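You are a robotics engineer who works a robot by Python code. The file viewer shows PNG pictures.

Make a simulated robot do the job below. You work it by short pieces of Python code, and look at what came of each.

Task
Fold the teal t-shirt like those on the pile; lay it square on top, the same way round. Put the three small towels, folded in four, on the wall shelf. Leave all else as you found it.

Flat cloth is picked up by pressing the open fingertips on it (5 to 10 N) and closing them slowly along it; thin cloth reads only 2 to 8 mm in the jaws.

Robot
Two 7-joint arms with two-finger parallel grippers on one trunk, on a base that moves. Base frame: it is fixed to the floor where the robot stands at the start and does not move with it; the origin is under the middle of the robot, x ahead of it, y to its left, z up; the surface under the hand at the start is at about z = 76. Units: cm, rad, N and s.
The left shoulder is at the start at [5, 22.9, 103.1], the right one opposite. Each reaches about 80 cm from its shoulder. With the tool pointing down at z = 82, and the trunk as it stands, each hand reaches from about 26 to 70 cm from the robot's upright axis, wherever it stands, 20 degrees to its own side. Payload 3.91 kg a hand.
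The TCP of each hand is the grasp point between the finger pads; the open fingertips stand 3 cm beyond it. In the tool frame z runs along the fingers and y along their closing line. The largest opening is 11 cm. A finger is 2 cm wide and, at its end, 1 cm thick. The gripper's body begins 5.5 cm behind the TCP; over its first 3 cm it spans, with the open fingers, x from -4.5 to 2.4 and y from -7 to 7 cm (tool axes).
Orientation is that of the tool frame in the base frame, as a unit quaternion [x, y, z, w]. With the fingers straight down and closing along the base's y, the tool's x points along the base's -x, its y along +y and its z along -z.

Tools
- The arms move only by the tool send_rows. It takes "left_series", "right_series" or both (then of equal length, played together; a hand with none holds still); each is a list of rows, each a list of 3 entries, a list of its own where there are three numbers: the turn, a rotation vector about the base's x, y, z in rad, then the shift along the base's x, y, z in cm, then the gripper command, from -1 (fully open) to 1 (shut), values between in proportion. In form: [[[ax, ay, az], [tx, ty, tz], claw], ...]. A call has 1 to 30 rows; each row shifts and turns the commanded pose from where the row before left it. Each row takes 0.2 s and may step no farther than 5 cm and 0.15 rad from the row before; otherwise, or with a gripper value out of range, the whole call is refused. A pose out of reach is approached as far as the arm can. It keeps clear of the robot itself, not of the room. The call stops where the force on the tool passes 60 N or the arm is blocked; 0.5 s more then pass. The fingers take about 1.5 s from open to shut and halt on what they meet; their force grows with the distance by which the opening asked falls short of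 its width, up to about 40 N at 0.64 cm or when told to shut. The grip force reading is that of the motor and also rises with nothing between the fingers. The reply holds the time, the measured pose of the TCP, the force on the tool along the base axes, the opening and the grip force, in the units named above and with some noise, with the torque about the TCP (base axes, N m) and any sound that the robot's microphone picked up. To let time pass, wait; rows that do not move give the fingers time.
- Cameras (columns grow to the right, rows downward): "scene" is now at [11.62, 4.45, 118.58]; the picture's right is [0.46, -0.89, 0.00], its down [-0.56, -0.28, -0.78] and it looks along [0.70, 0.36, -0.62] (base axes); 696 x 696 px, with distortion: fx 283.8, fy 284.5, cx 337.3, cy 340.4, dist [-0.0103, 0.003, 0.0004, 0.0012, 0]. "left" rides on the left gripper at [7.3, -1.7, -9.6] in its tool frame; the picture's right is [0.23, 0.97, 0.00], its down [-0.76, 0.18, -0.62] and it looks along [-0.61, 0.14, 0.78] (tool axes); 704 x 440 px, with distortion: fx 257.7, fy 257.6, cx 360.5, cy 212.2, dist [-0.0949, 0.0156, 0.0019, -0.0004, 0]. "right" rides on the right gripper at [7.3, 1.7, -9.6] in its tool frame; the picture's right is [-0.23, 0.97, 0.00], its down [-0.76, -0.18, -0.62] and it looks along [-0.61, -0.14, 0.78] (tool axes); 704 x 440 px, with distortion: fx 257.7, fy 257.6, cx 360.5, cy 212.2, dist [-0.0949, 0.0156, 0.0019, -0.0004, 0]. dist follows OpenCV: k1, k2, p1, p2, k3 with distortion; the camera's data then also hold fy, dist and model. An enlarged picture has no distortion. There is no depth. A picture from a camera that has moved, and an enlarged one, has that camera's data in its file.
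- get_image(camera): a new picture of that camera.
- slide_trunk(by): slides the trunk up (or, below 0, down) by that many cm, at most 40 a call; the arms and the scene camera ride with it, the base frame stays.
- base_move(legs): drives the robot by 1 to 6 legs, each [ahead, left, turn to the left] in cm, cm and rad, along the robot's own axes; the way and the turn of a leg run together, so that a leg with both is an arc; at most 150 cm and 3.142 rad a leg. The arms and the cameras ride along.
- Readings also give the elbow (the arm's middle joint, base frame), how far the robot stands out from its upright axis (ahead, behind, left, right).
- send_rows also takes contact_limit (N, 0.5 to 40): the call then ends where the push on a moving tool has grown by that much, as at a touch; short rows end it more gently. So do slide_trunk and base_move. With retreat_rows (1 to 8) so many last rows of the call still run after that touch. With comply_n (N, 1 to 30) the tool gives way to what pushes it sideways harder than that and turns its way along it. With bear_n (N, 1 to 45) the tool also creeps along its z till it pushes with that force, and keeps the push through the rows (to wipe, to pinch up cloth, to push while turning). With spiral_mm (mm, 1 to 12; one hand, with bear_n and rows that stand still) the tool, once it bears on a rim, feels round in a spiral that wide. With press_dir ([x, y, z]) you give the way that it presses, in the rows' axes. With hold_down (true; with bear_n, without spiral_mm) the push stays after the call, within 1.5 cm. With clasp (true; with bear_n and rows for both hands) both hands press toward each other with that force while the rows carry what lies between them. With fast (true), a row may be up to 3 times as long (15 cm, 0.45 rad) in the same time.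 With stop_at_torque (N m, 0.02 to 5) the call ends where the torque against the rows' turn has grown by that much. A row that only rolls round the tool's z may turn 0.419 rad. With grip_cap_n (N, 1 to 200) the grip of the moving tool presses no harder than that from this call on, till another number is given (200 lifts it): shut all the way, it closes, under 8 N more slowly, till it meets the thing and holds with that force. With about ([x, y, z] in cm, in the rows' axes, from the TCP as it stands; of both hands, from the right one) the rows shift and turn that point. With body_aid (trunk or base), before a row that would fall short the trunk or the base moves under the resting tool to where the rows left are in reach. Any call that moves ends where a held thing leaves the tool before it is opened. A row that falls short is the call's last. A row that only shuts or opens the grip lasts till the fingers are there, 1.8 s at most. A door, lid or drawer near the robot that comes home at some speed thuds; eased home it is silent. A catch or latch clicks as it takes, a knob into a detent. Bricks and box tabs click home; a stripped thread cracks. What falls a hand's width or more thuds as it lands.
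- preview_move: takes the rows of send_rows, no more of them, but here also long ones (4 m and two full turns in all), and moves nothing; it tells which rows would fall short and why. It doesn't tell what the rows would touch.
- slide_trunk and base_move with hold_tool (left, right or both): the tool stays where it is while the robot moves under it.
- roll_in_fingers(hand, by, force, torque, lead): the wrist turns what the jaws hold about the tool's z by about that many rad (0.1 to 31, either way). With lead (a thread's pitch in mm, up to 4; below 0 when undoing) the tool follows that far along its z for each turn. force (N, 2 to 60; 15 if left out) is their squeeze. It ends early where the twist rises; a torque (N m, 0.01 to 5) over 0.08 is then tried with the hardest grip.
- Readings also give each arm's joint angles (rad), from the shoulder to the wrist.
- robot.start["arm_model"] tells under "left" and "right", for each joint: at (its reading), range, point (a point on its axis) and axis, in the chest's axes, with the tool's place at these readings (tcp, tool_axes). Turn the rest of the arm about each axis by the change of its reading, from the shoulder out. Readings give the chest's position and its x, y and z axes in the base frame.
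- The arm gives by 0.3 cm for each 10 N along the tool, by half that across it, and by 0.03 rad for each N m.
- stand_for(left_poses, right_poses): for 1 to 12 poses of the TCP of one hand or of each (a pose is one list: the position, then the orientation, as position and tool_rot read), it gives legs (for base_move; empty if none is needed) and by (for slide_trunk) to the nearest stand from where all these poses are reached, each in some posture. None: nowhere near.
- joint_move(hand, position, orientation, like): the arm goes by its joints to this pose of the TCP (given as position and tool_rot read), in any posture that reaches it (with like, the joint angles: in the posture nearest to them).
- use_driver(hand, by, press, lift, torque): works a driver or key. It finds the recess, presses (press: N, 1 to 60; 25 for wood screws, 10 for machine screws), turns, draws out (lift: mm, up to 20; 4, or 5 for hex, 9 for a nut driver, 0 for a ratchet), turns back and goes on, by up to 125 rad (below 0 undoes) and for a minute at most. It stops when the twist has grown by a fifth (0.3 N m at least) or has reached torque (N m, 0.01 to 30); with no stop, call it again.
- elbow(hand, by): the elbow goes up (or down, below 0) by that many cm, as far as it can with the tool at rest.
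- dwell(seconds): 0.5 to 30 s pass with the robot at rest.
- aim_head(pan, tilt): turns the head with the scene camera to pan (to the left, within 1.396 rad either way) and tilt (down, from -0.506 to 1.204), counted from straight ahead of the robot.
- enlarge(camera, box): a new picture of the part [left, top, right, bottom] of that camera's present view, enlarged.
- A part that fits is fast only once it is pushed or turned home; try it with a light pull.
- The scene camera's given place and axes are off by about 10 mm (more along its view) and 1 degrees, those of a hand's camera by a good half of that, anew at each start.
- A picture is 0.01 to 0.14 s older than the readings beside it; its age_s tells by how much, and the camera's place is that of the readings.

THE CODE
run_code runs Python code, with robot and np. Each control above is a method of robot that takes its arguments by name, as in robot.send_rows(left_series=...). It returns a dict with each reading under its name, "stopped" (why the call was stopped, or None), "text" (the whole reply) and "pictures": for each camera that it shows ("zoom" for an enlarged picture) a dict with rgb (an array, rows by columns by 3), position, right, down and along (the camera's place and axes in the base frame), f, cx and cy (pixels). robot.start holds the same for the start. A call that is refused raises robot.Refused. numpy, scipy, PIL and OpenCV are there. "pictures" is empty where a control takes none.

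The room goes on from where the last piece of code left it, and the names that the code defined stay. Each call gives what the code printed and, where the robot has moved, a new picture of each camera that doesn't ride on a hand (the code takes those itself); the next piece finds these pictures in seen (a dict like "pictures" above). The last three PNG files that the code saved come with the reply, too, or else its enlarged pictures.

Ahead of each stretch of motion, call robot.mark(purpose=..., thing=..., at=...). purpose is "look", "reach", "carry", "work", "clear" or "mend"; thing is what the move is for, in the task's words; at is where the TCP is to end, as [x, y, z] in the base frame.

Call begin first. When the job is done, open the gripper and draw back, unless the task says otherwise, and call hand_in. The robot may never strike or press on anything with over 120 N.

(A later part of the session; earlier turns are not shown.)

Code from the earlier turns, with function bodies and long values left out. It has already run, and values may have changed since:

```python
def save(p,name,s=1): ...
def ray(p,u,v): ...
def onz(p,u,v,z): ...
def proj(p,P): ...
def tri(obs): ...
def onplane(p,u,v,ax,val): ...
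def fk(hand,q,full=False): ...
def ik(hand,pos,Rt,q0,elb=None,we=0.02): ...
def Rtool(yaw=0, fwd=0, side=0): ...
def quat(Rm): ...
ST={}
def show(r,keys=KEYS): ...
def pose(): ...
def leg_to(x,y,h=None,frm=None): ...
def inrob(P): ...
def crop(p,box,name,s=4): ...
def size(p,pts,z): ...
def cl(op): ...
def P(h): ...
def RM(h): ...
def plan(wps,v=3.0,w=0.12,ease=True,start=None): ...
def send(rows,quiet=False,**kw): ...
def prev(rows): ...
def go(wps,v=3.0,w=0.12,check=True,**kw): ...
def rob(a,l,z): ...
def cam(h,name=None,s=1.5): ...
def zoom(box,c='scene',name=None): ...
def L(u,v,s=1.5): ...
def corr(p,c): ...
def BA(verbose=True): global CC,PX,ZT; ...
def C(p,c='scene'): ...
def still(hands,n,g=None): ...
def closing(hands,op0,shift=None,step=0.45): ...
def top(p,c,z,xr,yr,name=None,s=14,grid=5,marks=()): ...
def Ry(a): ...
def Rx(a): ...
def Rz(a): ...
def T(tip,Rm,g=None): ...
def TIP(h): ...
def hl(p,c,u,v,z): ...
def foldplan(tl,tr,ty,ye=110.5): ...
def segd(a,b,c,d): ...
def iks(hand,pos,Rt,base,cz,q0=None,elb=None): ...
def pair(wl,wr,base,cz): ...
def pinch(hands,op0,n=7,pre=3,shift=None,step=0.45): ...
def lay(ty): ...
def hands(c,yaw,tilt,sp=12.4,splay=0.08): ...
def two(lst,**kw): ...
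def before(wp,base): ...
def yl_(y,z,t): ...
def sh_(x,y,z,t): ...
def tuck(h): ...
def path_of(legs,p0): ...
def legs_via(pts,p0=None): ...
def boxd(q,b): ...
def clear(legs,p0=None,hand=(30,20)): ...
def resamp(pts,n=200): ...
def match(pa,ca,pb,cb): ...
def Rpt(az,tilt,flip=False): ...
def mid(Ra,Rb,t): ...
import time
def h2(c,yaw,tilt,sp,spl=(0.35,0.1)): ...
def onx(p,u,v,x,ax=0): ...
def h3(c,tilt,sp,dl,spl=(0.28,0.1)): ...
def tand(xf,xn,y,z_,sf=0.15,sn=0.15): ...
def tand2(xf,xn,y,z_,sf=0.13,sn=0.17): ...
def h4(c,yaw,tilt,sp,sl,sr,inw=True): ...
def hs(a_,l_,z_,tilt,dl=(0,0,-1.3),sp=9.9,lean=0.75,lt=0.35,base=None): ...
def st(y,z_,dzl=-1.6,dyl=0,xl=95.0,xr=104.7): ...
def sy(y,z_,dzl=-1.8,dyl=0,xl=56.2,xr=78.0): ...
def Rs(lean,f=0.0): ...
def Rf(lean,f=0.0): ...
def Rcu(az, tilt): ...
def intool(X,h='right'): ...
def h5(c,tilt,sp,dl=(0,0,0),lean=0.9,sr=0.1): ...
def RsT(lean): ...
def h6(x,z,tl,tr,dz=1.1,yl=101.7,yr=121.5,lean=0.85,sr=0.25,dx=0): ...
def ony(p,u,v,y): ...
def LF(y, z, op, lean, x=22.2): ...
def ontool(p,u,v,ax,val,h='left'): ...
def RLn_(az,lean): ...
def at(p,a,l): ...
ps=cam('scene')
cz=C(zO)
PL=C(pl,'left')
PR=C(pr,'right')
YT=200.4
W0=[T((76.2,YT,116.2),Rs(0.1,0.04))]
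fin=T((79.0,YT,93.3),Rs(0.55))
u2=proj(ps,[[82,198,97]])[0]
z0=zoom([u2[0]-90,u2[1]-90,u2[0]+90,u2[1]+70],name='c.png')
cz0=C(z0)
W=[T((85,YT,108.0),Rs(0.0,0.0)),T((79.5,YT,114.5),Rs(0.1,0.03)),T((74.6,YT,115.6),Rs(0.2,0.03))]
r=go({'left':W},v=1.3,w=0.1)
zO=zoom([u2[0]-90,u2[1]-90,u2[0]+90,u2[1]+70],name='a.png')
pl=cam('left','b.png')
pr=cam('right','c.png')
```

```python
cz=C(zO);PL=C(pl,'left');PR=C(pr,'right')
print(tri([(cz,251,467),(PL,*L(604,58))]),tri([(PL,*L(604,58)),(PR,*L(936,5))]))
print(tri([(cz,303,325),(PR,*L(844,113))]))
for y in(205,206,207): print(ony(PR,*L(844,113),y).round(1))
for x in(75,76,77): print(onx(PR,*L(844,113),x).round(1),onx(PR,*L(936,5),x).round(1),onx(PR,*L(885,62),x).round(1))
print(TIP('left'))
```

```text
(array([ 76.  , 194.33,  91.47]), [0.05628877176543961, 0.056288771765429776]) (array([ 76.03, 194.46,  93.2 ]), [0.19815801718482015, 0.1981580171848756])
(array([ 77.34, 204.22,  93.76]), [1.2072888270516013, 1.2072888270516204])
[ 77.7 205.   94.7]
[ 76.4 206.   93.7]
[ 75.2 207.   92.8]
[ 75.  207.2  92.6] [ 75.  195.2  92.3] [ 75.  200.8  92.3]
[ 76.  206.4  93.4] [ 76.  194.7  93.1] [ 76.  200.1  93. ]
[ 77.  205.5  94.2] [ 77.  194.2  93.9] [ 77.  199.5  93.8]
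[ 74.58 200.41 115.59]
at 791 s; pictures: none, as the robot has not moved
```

```python
W=[T((73.4,YT,114.2),Rs(0.2,0.02)),T((76.8,YT,113.1),Rs(0.2,0.02)),T((80.5,YT,111.5),Rs(0.2,0.02))]
robot.mark(purpose='work',thing='orange towel',at=list(map(float,W[-1][0])))
r=go({'left':W},v=0.8,w=0.1)
zO=zoom([u2[0]-90,u2[1]-90,u2[0]+90,u2[1]+70],name='a.png');pl=cam('left','b.png');pr=cam('right','c.png')
```

```text
preview 13 rows: every row is in reach
time_s 793.7 | stopped None | left_position [79.92, 200.35, 114.44] | left_force [-0.7, 1.1, -0.3] | left_opening 0.48 | left_elbow [55.4, 178.2, 133.09] | right_position [113.72, 187.41, 118.49] | right_force [-0.3, 0.6, 0.0] | right_opening 3.19 | right_elbow [143.2, 165.62, 138.78] | {"left joints allow a turn about the tool's z of": [0.698, -5.585], 'stops so far': 2}
at 794 s; pictures: scene, a.png, b.png, c.png
```

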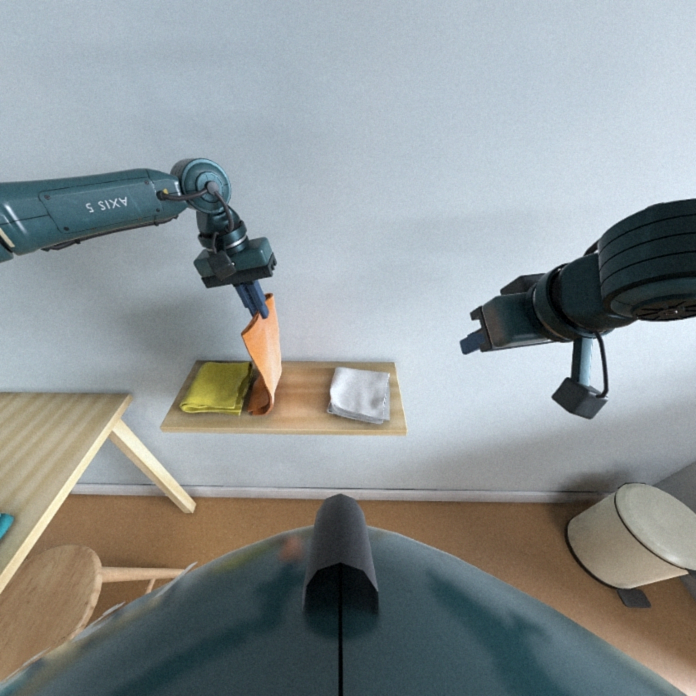

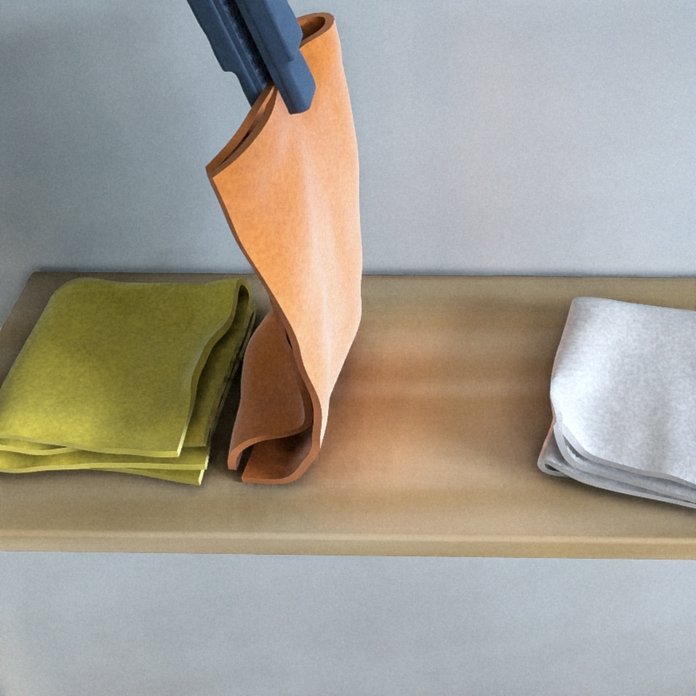

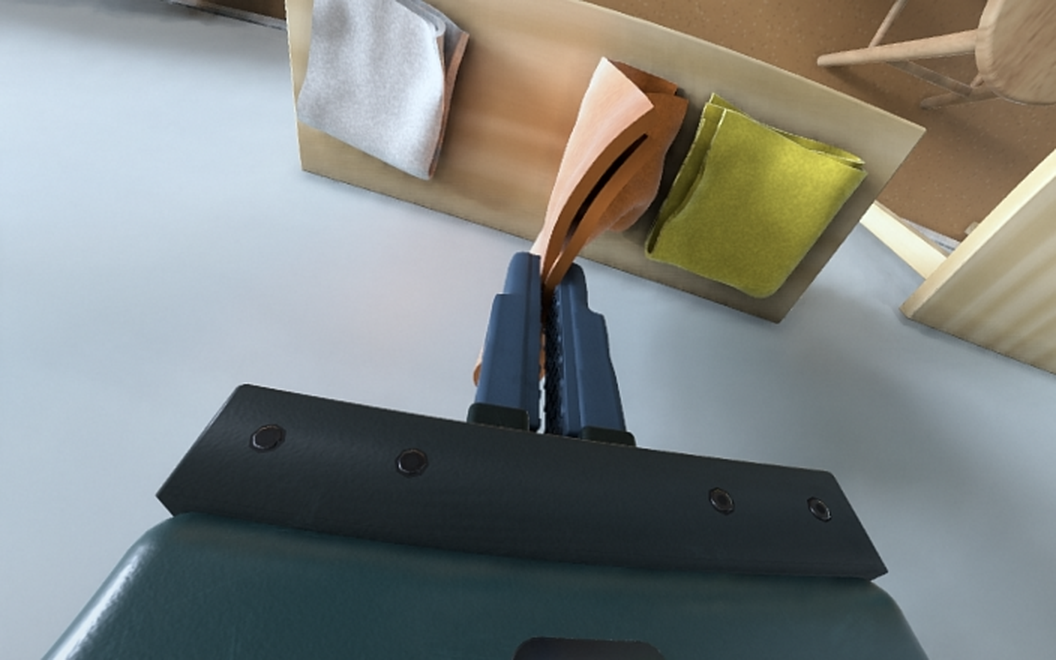

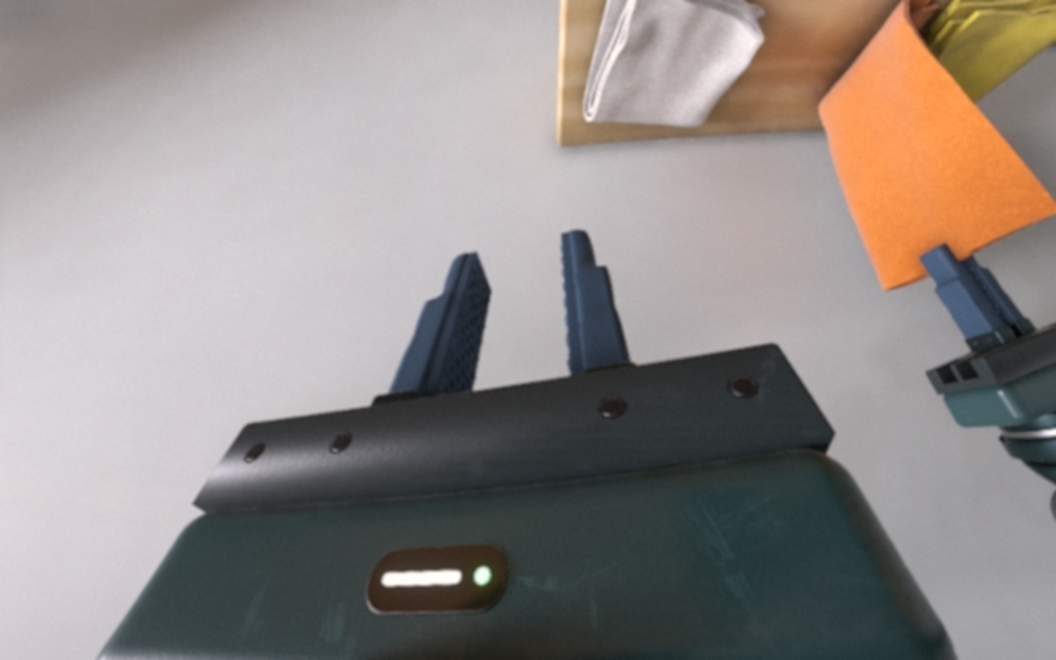

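```python
W=[T((84.6,YT,109.9),Rs(0.1,0.02))]
robot.mark(purpose='work',thing='orange towel',at=list(map(float,W[-1][0])))
r=go({'left':W},v=0.8,w=0.1)
zO=zoom([225,340,335,430],name='a.png');pl=cam('left','b.png');zl=zoom([360,20,520,190],'left','c.png')
```

```text
preview 7 rows: every row is in reach
time_s 796.3 | stopped None | left_position [84.29, 200.37, 112.88] | left_force [-0.5, 1.0, -0.2] | left_opening 0.48 | left_elbow [59.59, 180.42, 133.29] | right_position [113.73, 187.41, 118.48] | right_force [-0.2, 0.7, -0.2] | right_opening 3.19 | right_elbow [143.2, 165.62, 138.78] | {"left joints allow a turn about the tool's z of": [0.698, -5.585], 'stops so far': 2}
at 796 s; pictures: scene, a.png, b.png, c.png
```

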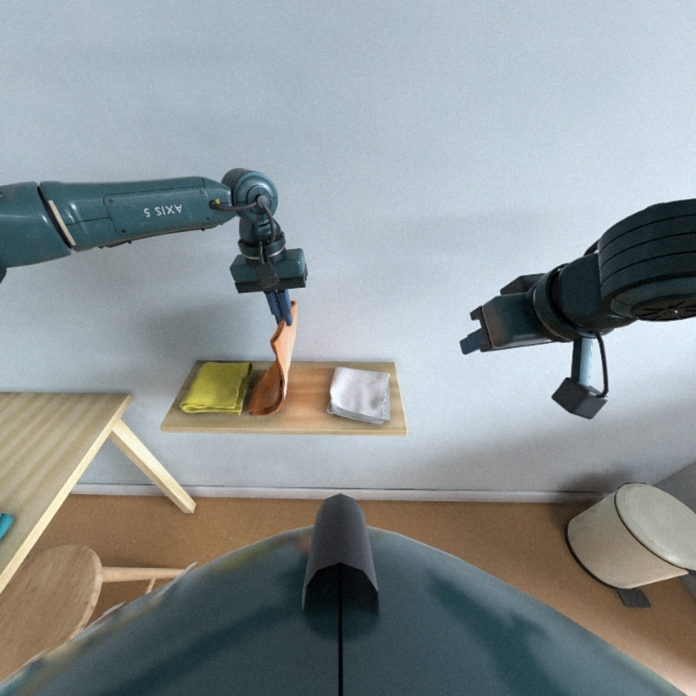

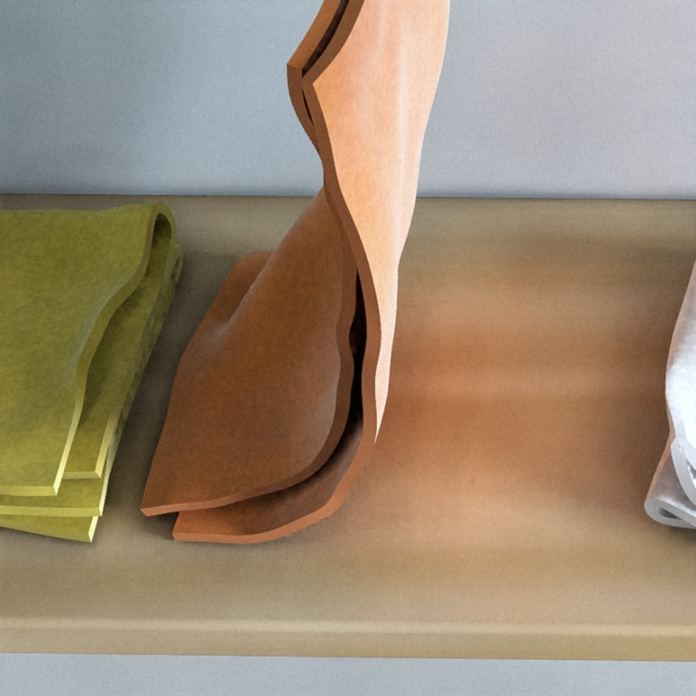

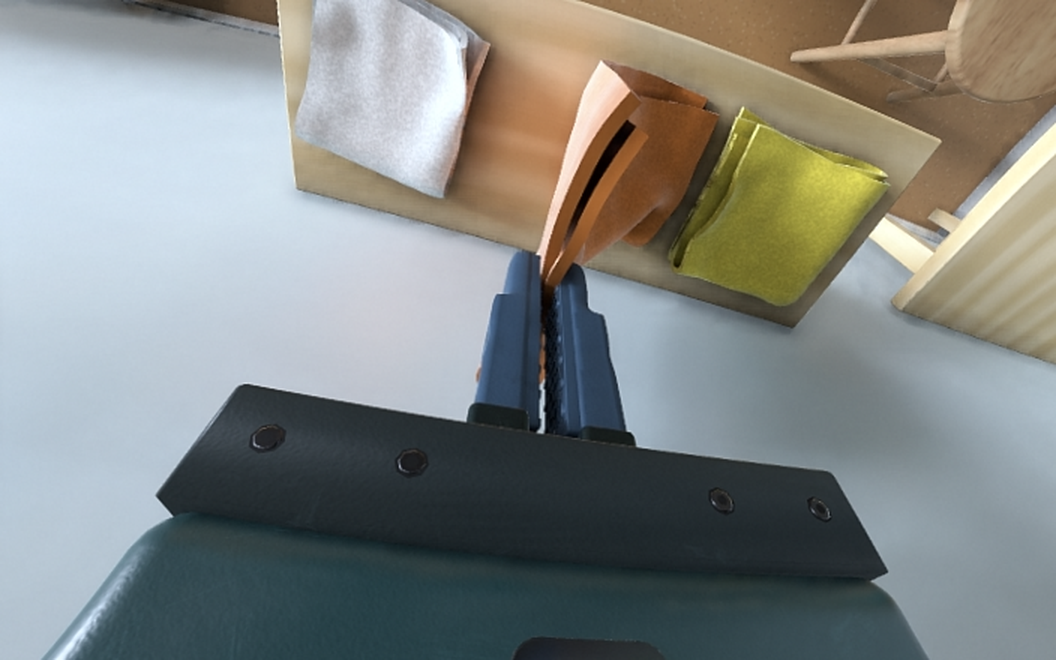

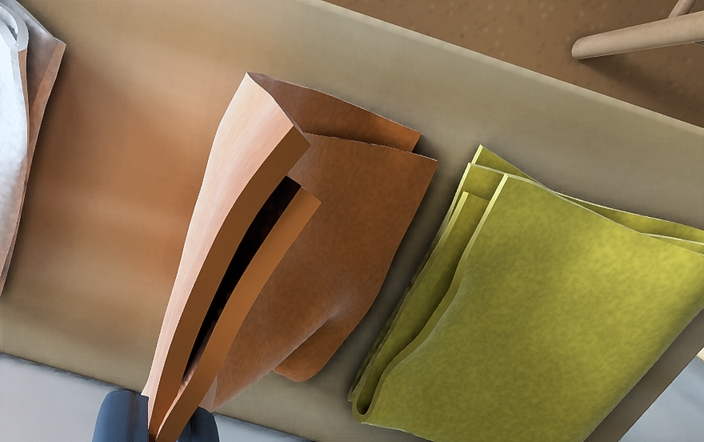

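```python
W=[T((87.3,YT,106.3),Rs(0.0,0.0)),T((89.0,YT,101.8),Rs(-0.1,0.0))]
robot.mark(purpose='work',thing='orange towel',at=list(map(float,W[-1][0])))
r=go({'left':W},v=0.9,w=0.1)
zO=zoom([235,335,345,425],name='a.png');pl=cam('left','b.png');zl=zoom([340,30,540,220],'left','c.png')
```

```text
preview 12 rows: every row is in reach
time_s 799.1 | stopped None | left_position [89.31, 200.4, 104.78] | left_force [-0.5, 1.1, -0.1] | left_opening 0.48 | left_elbow [67.59, 183.0, 130.59] | right_position [113.72, 187.41, 118.48] | right_force [-0.2, 0.5, 0.1] | right_opening 3.19 | right_elbow [143.2, 165.62, 138.78] | {"left joints allow a turn about the tool's z of": [0.873, -5.236], 'stops so far': 2}
at 799 s; pictures: scene, a.png, b.png, c.png
```

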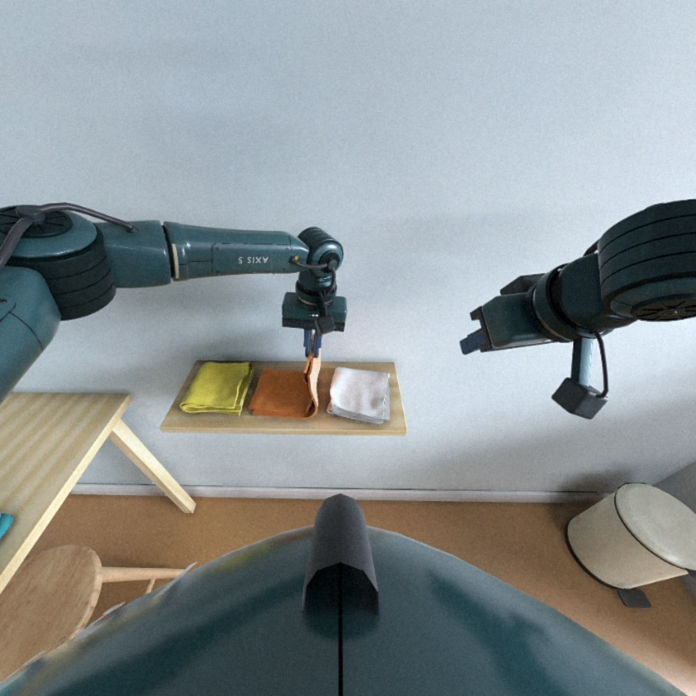

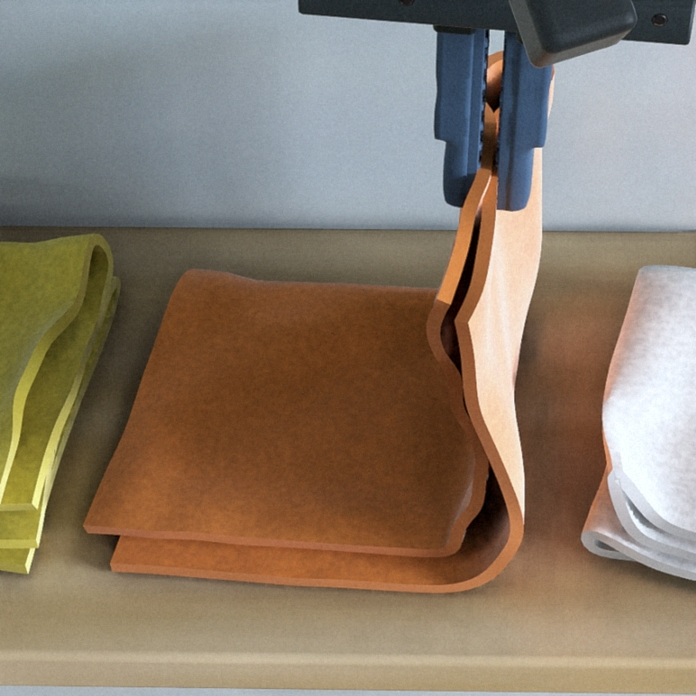

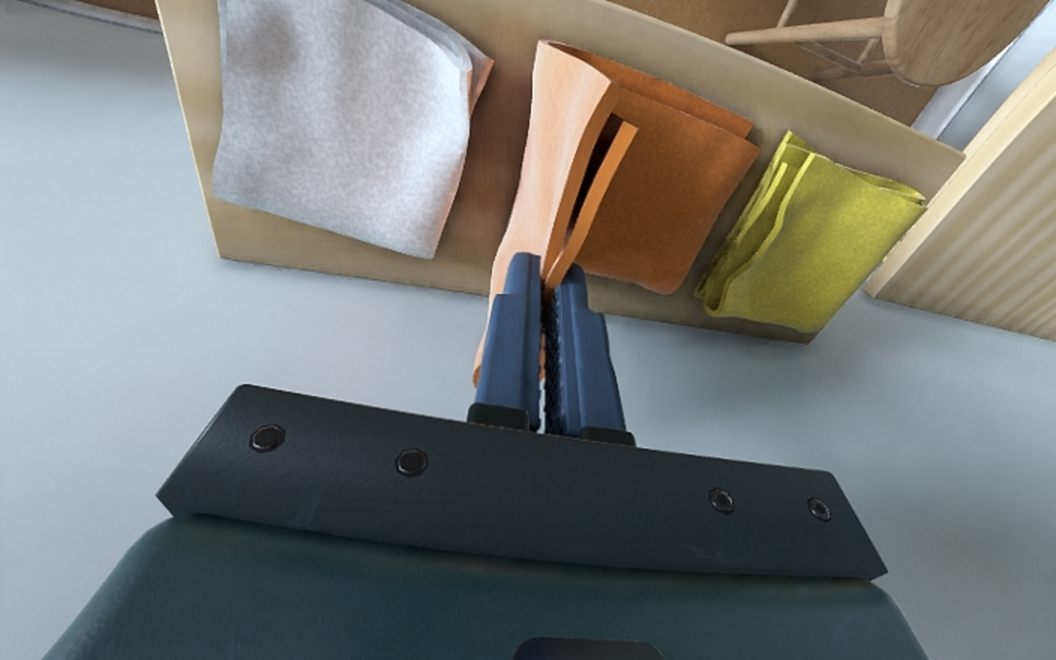

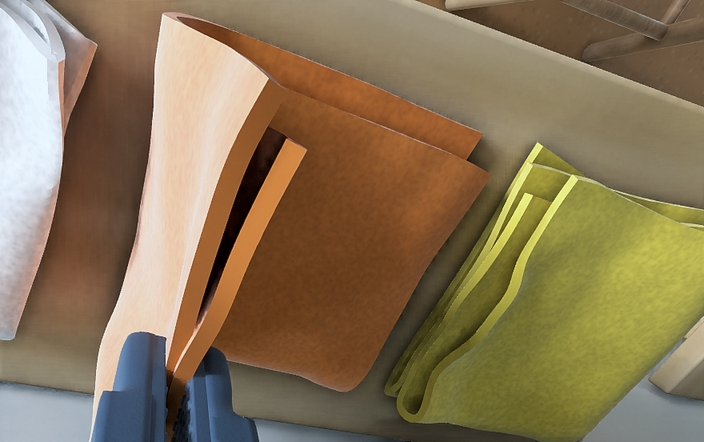

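```python
cz=C(zO);cl5=C(zl,'left')
print('bottom ply',tri([(cz,111,565),(cl5,483,132)]))
print('2nd ply',tri([(cz,84,527),(cl5,490,172)]))
print('tube end',tri([(cz,186,270),(cl5,350,391)]))
X,e=tri([(cz,443,303),(cl5,298,146)]);print('held inner',X,e,X-TIP('left'))
X,e=tri([(cz,462,320),(cl5,278,86)]);print('held outer',X,e,X-TIP('left'))
print(TIP('left'))
```

```text
bottom ply (array([ 75.87, 194.18,  90.23]), [0.20611985735369848, 0.20611985735371244])
2nd ply (array([ 74.69, 195.48,  90.44]), [0.25345169914007926, 0.25345169914009663])
tube end (array([ 75.67, 207.28,  90.66]), [0.23399404946495805, 0.233994049464962])
held inner [ 88.07 194.46 103.29] [0.24219423918969835, 0.24219423918970664] [-0.93 -5.95  1.5 ]
held outer [ 88.77 193.66 103.49] [0.295159965582688, 0.2951599655826843] [-0.24 -6.75  1.69]
[ 89.01 200.41 101.8 ]
at 799 s; pictures: none, as the robot has not moved
```

```python
W=[T((83.1,200.8,97.6),Rs(0.22)),T((77.4,201.2,93.3),Rs(0.58))]
robot.mark(purpose='work',thing='orange towel',at=list(map(float,W[-1][0])))
r=go({'left':W},v=1.1,w=0.08)
zO=zoom([215,335,345,430],name='a.png');pl=cam('left','b.png');pr=cam('right')
```

```text
preview 16 rows: every row is in reach
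time_s 802.7 | stopped None | left_position [75.73, 201.16, 95.8] | left_force [-0.4, 1.0, 0.0] | left_opening 0.48 | left_elbow [52.11, 175.69, 120.71] | right_position [113.72, 187.41, 118.49] | right_force [-0.1, 0.7, 0.1] | right_opening 3.19 | right_elbow [143.2, 165.62, 138.78] | {"left joints allow a turn about the tool's z of": [0.175, -6.283], 'stops so far': 2}
at 803 s; pictures: scene, a.png, b.png
```

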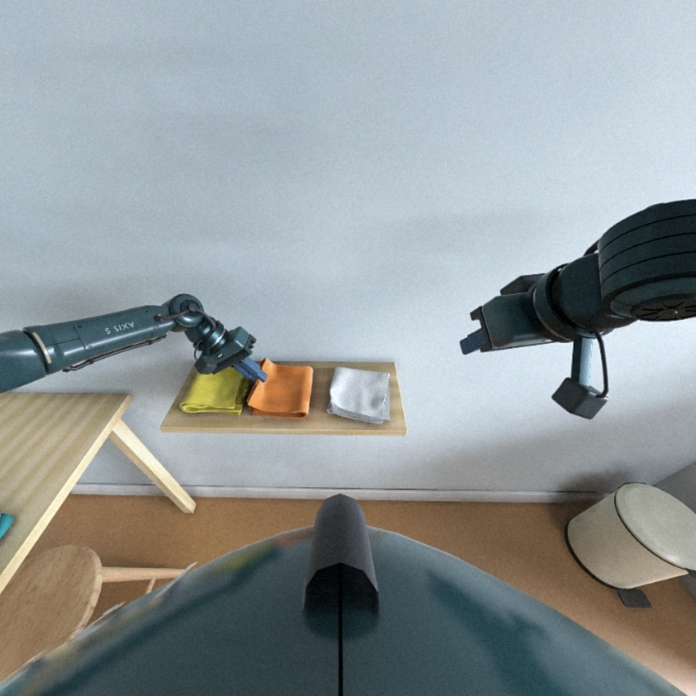

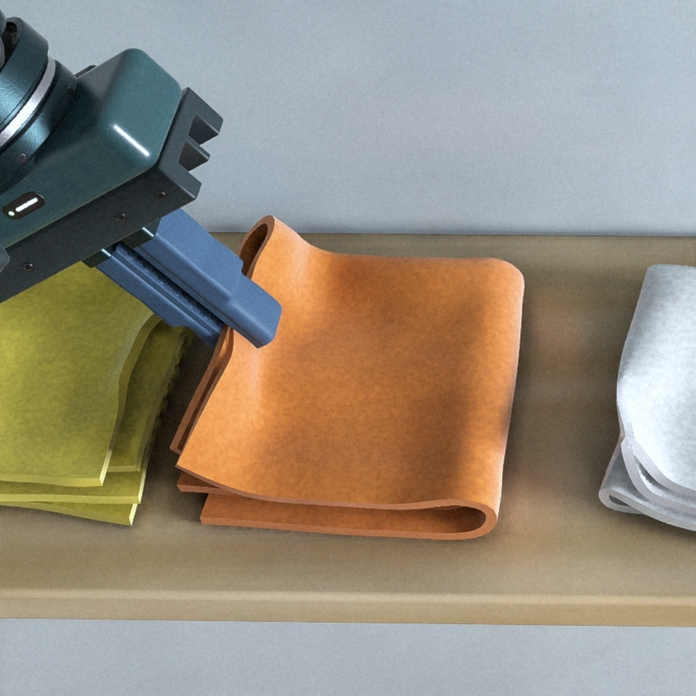

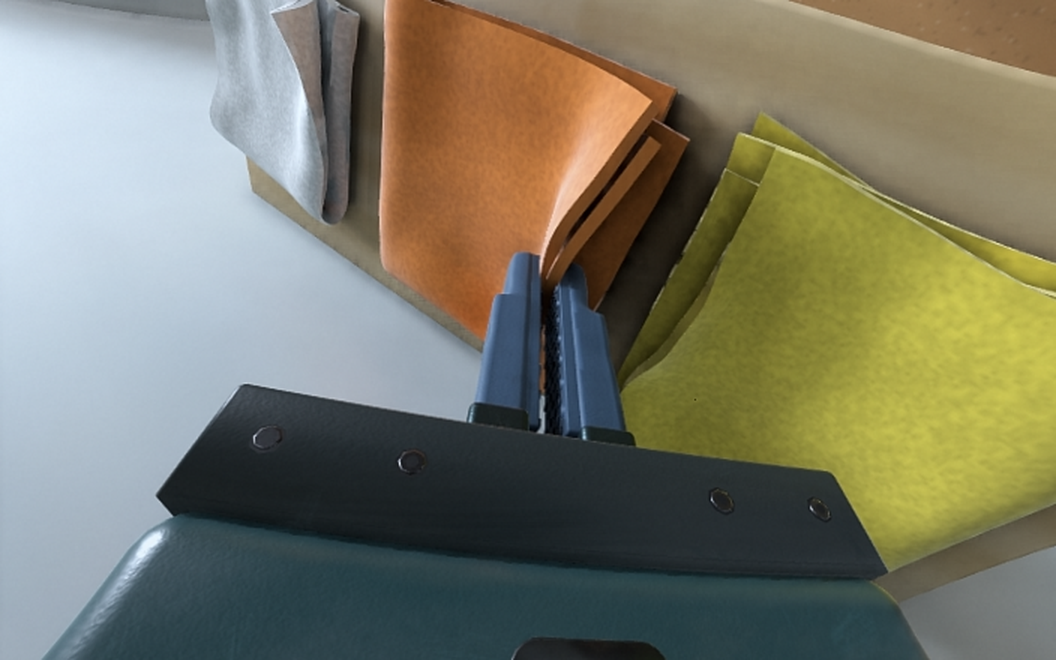

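```python
W=[T((77.0,201.2,94.0),Rs(0.5),cl(4.3))]
robot.mark(purpose='clear',thing='orange towel',at=list(map(float,W[-1][0])))
r=go({'left':W},v=0.3,w=0.025)
zO=zoom([215,335,345,430],name='a.png');pl=cam('left','b.png')
```

```text
preview 5 rows: every row is in reach
time_s 804.0 | stopped None | left_position [75.63, 201.2, 96.67] | left_force [-0.5, 1.0, 0.0] | left_opening 4.3 | left_elbow [52.31, 176.21, 121.8] | right_position [113.73, 187.4, 118.48] | right_force [0.0, 0.6, 0.0] | right_opening 3.19 | right_elbow [143.2, 165.62, 138.78] | {"left joints allow a turn about the tool's z of": [0.175, -6.109], 'stops so far': 2}
at 804 s; pictures: scene, a.png, b.png
```

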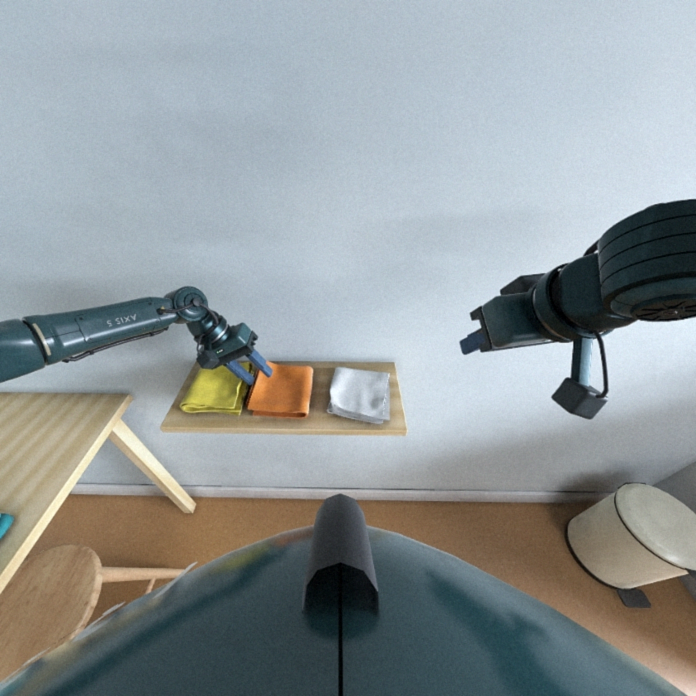

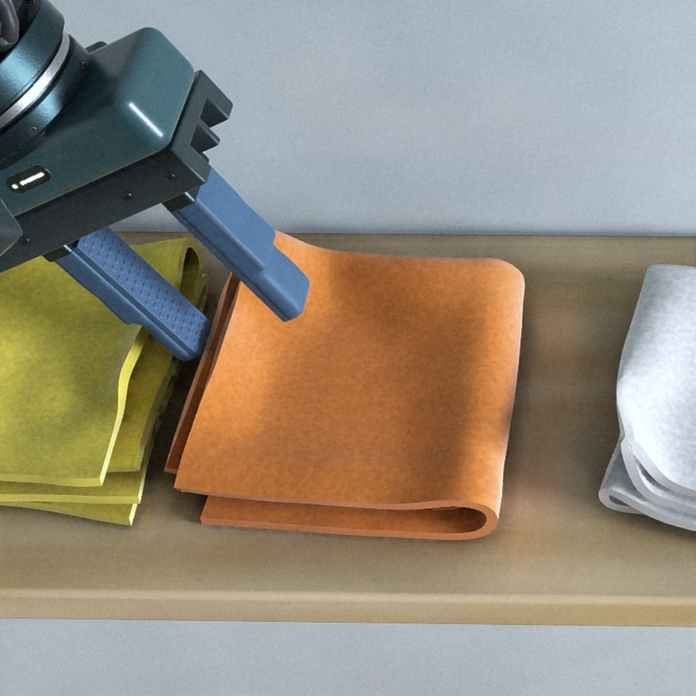

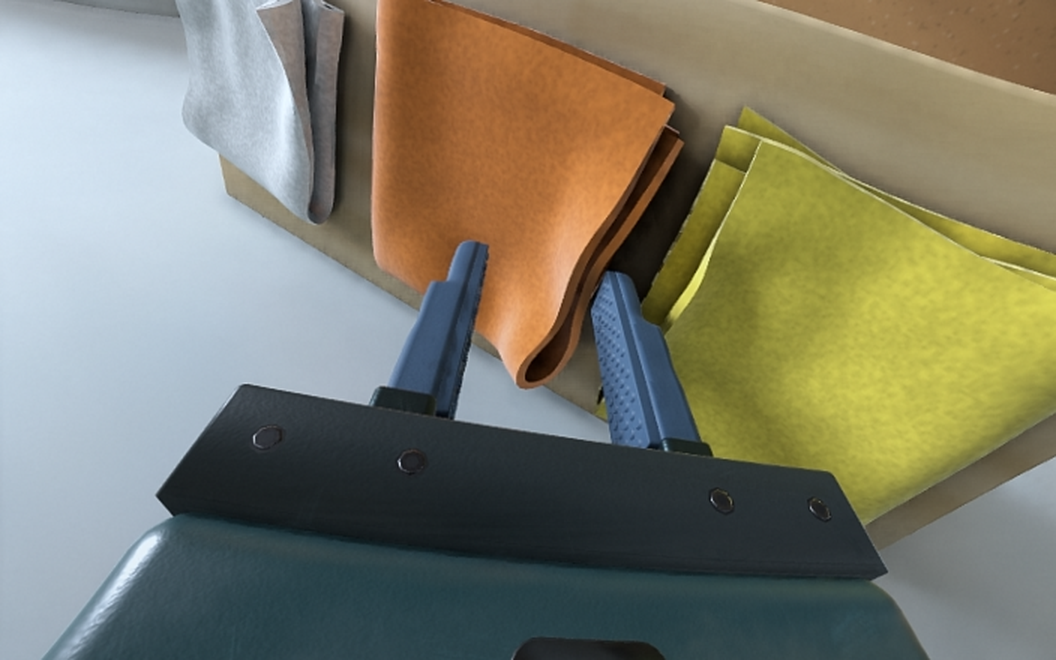

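```python
W=[T((76.0,201.2,96.2),Rs(0.45),cl(4.3)),T((77.0,201.5,99.5),Rs(0.2,0.1),cl(3.0))]
robot.mark(purpose='clear',thing='orange towel',at=list(map(float,W[-1][0])))
r=go({'left':W},v=1.2,w=0.07)
zO=zoom([225,335,405,440],name='a.png');pl=cam('left','b.png');zl=zoom([90,0,430,290],'left','c.png')
```

```text
preview 7 rows: every row is in reach
time_s 805.8 | stopped None | left_position [76.33, 201.14, 102.41] | left_force [-0.5, 1.1, -0.1] | left_opening 3.16 | left_elbow [53.1, 177.4, 127.72] | right_position [113.74, 187.41, 118.48] | right_force [-0.2, 0.6, 0.0] | right_opening 3.19 | right_elbow [143.2, 165.62, 138.78] | {"left joints allow a turn about the tool's z of": [0.524, -5.585], 'stops so far': 2}
at 806 s; pictures: scene, a.png, b.png, c.png
```

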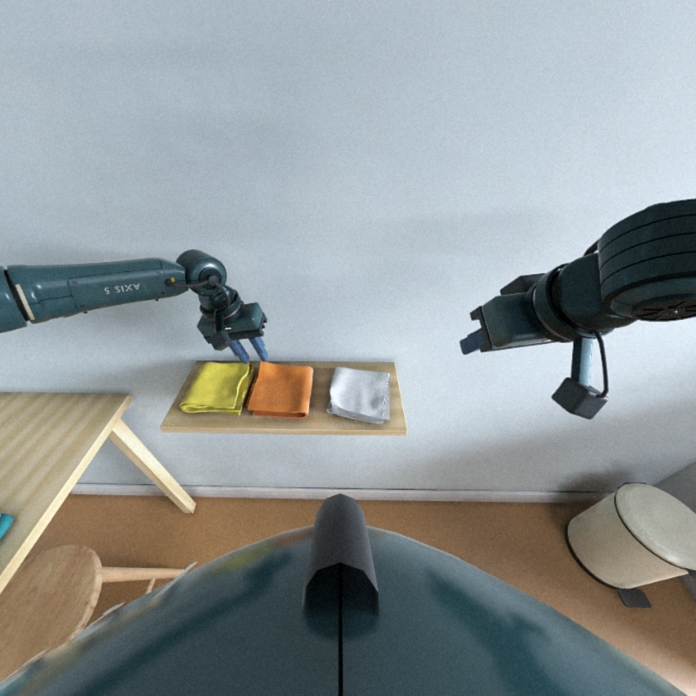

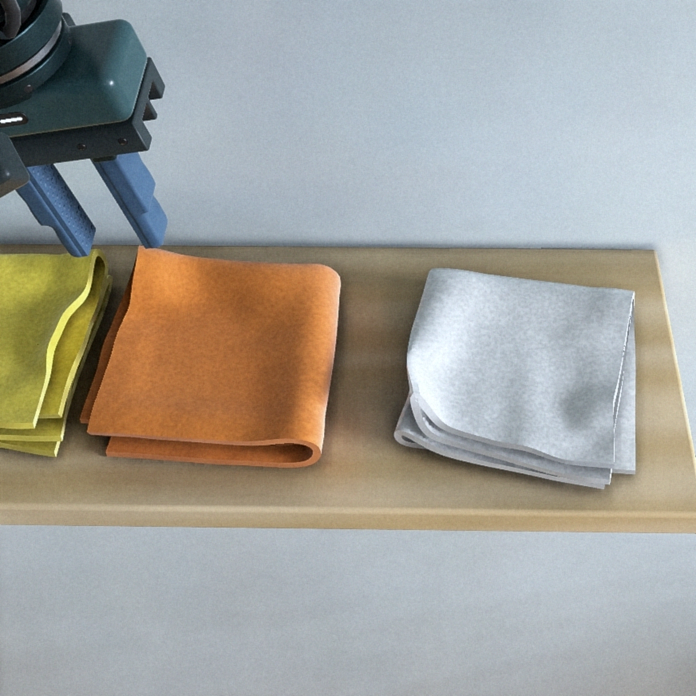

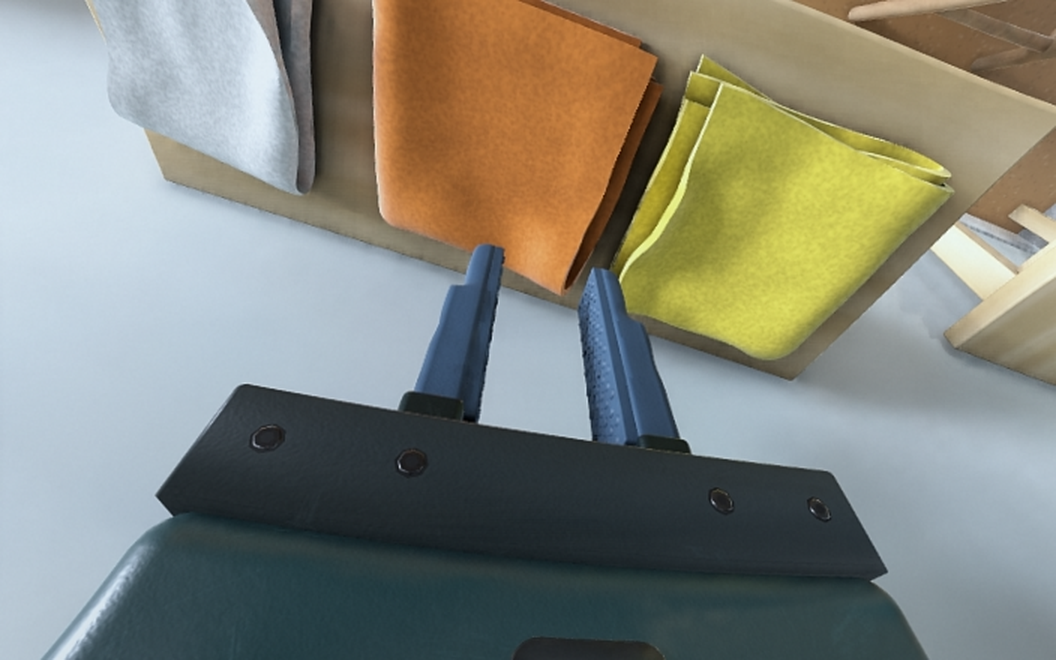

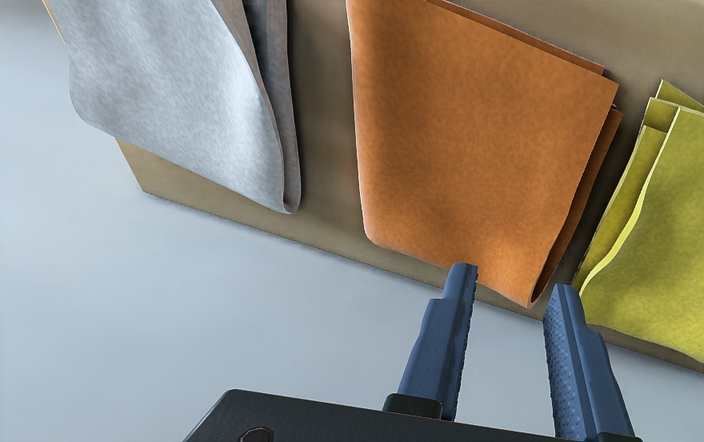

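```python
cz=C(zO);PL=C(pl,'left')
print('orange back left',tri([(cz,139,249),(PL,*L(562,293))]))
print('orange front corners',tri([(cz,87,431),(PL,*L(657,56))]),tri([(cz,81,420),(PL,*L(662,84))]))
zW=zoom([320,355,400,435],name='a.png');zr=zoom([380,0,530,95],'right','b.png')
print('yellow back right',tri([(cz,100,252),(PL,*L(625,312))]))
```

```text
orange back left (array([ 76.  , 205.04,  95.29]), [0.02242571727715304, 0.022425717277190543])
orange front corners (array([ 75.2 , 194.26,  92.35]), [0.16346307968253113, 0.1634630796825772]) (array([ 74.58, 195.21,  92.01]), [0.18042394988574548, 0.18042394988575636])
yellow back right (array([ 71.74, 208.61,  90.99]), [0.24555626031836178, 0.24555626031834993])
at 806 s; pictures: a.png, b.png
```

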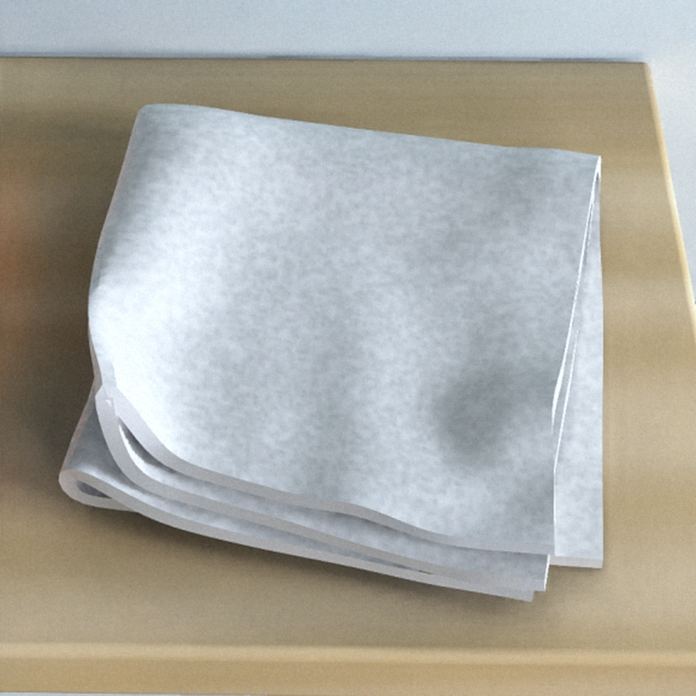

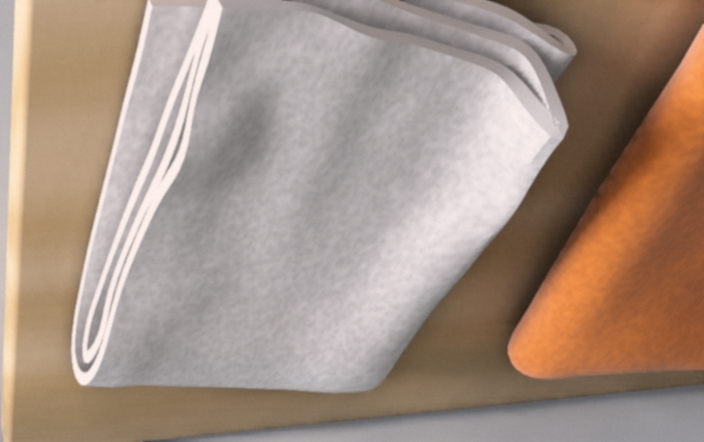

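```python
print('white corner',tri([(C(zW),105,393),(C(zr,'right'),558,132)]))
zr2=zoom([480,0,660,115],'right','b.png');zS=zoom([235,345,295,405],name='a.png');zl=zoom([320,120,440,220],'left','c.png')
```

```text
white corner (array([ 92.72, 195.26,  95.34]), [0.5702093891499401, 0.5702093891499443])
at 806 s; pictures: b.png, a.png, c.png
```

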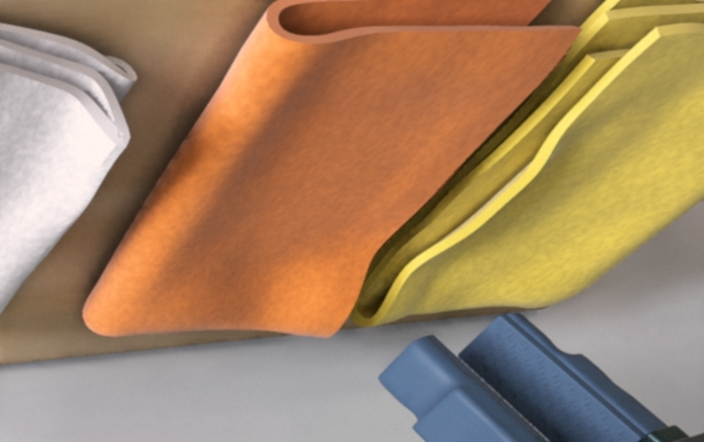

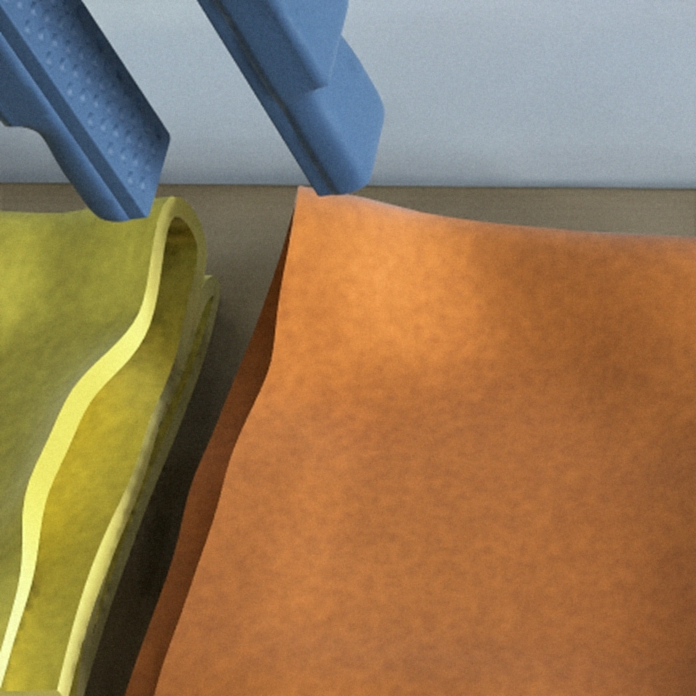

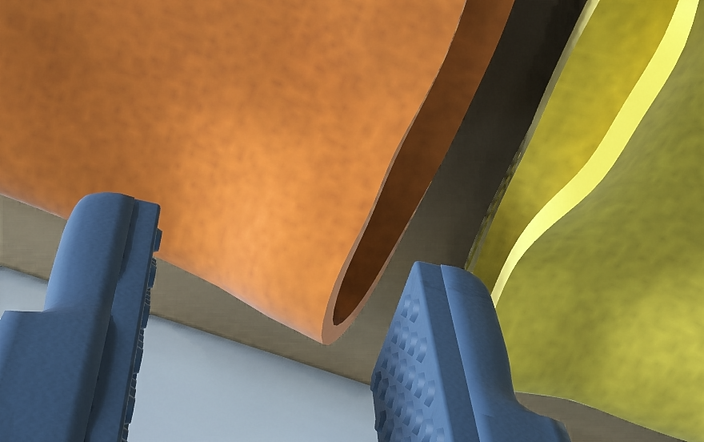

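```python
print(tri([(C(zr2,'right'),328,336),(C(zl,'left'),327,344)]))
Rp=Rs(0.0,0.0)
W=[T((86,198.5,100),Rs(0.1,0.04),cl(1.2)),T((94.2,195.8,97.3),Rp,cl(0.5))]
robot.mark(purpose='work',thing='white towel',at=list(map(float,T((94.2,195.8,92),Rp)[0])))
r=go({'left':W},v=2.2,w=0.1,quiet=True)
zl=zoom([270,80,470,250],'left','c.png');zW=zoom([320,345,400,425],name='a.png')
print(TIP('left'),ST['left_opening'])
```

```text
(array([ 76.06, 205.55,  95.97]), [0.6493815806348091, 0.6493815806347832])
preview 10 rows: every row is in reach
[ 94.19 195.82  97.33] 0.43
at 808 s; pictures: scene, c.png, a.png
```

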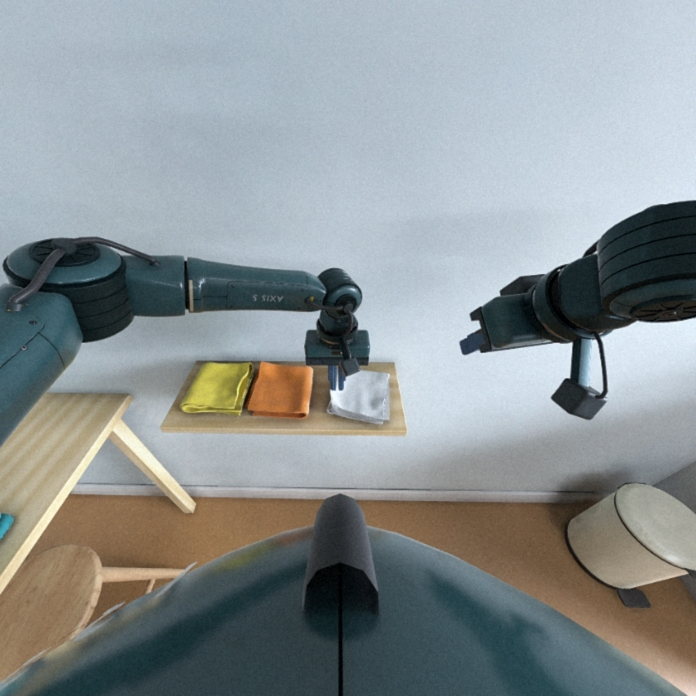

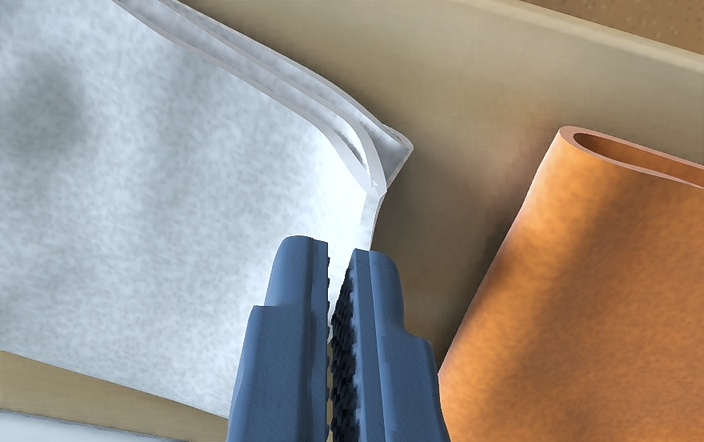

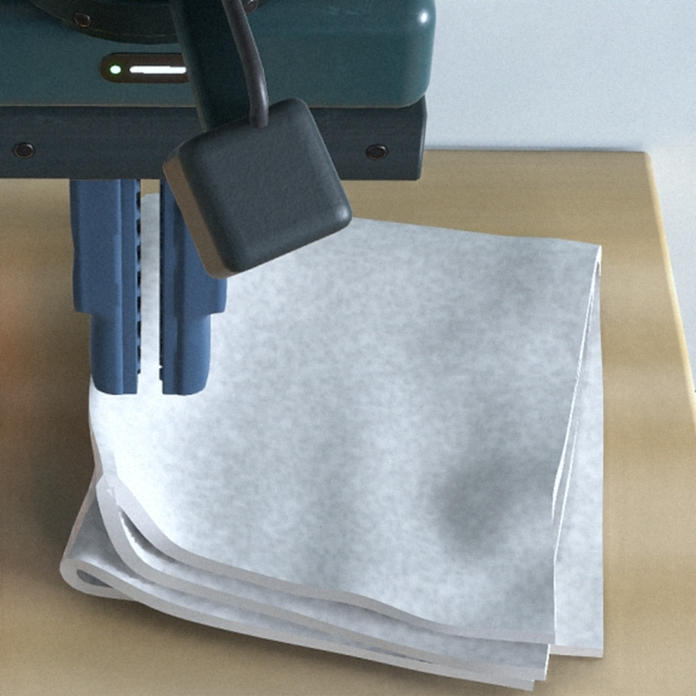

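```python
print(tri([(C(zW),108,483),(C(zl,'left'),376,190)]))
pl=cam('left','b.png');zl3=zoom([400,100,600,280],'left','c.png')
```

```text
(array([ 93.06, 194.79,  94.71]), [0.33624685413563243, 0.3362468541356181])
at 808 s; pictures: b.png, c.png
```

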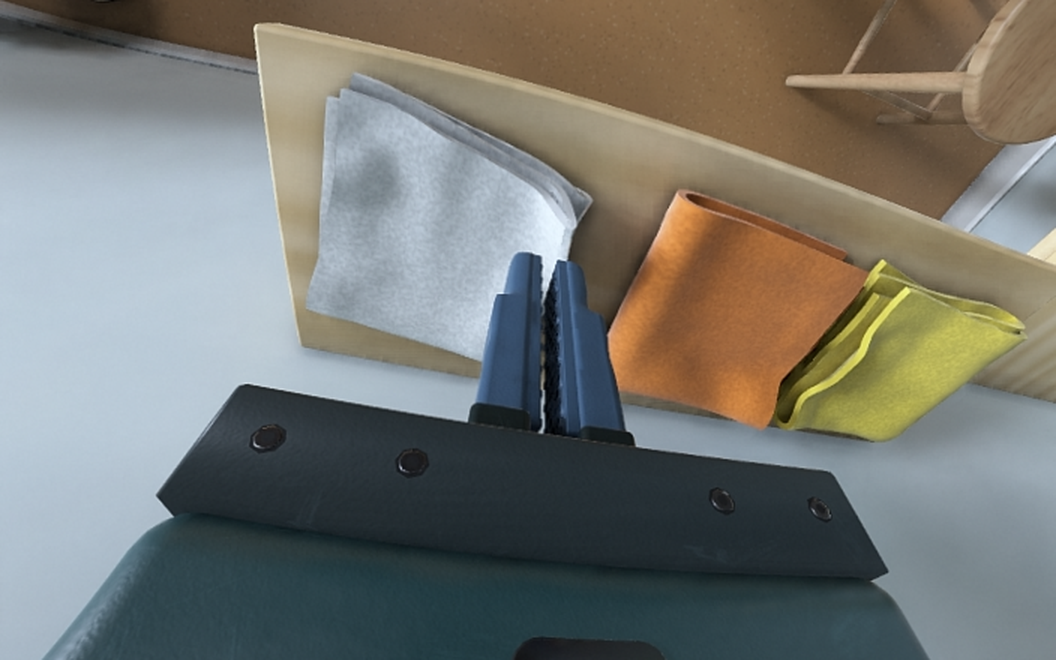

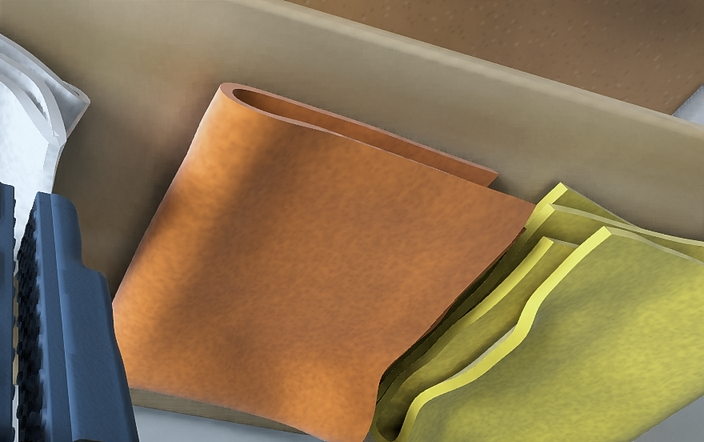

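```python
print('orange back left',tri([(C(pl,'left'),*L(763,429)),(PL,*L(562,293))]))
r=go({'left':[T((94.8,195.7,95.3),Rp),T((94.0,195.6,91.5),Rp)]},v=0.7,contact_limit=4)
zW=zoom([320,345,400,425],name='c.png');t0=TIP('left');print(t0)
robot.mark(purpose='clear',thing='white towel',at=list(map(float,T((93,196,99),Rp)[0])))
r=go({'left':[T((t0[0],t0[1],95),Rp),T((92.5,196.5,99),Rp)]},v=1.5,quiet=True)
zW=zoom([320,345,400,425],name='a.png');zr=zoom([380,0,530,95],'right','b.png')
```

```text
orange back left (array([ 75.96, 206.21,  93.73]), [0.06905322822184344, 0.06905322822189013])
preview 10 rows: every row is in reach
time_s 811.1 | stopped None | left_position [94.1, 195.64, 94.62] | left_force [-0.3, 0.6, 3.0] | left_opening 0.43 | left_elbow [69.01, 183.19, 124.52] | right_position [113.73, 187.38, 118.5] | right_force [-0.3, 0.9, 0.2] | right_opening 3.19 | right_elbow [143.2, 165.62, 138.78] | {"left joints allow a turn about the tool's z of": [1.047, -4.887], 'stops so far': 2}
[ 94.1  195.64  91.62]
preview 7 rows: every row is in reach
at 813 s; pictures: scene, c.png, a.png, b.png
```

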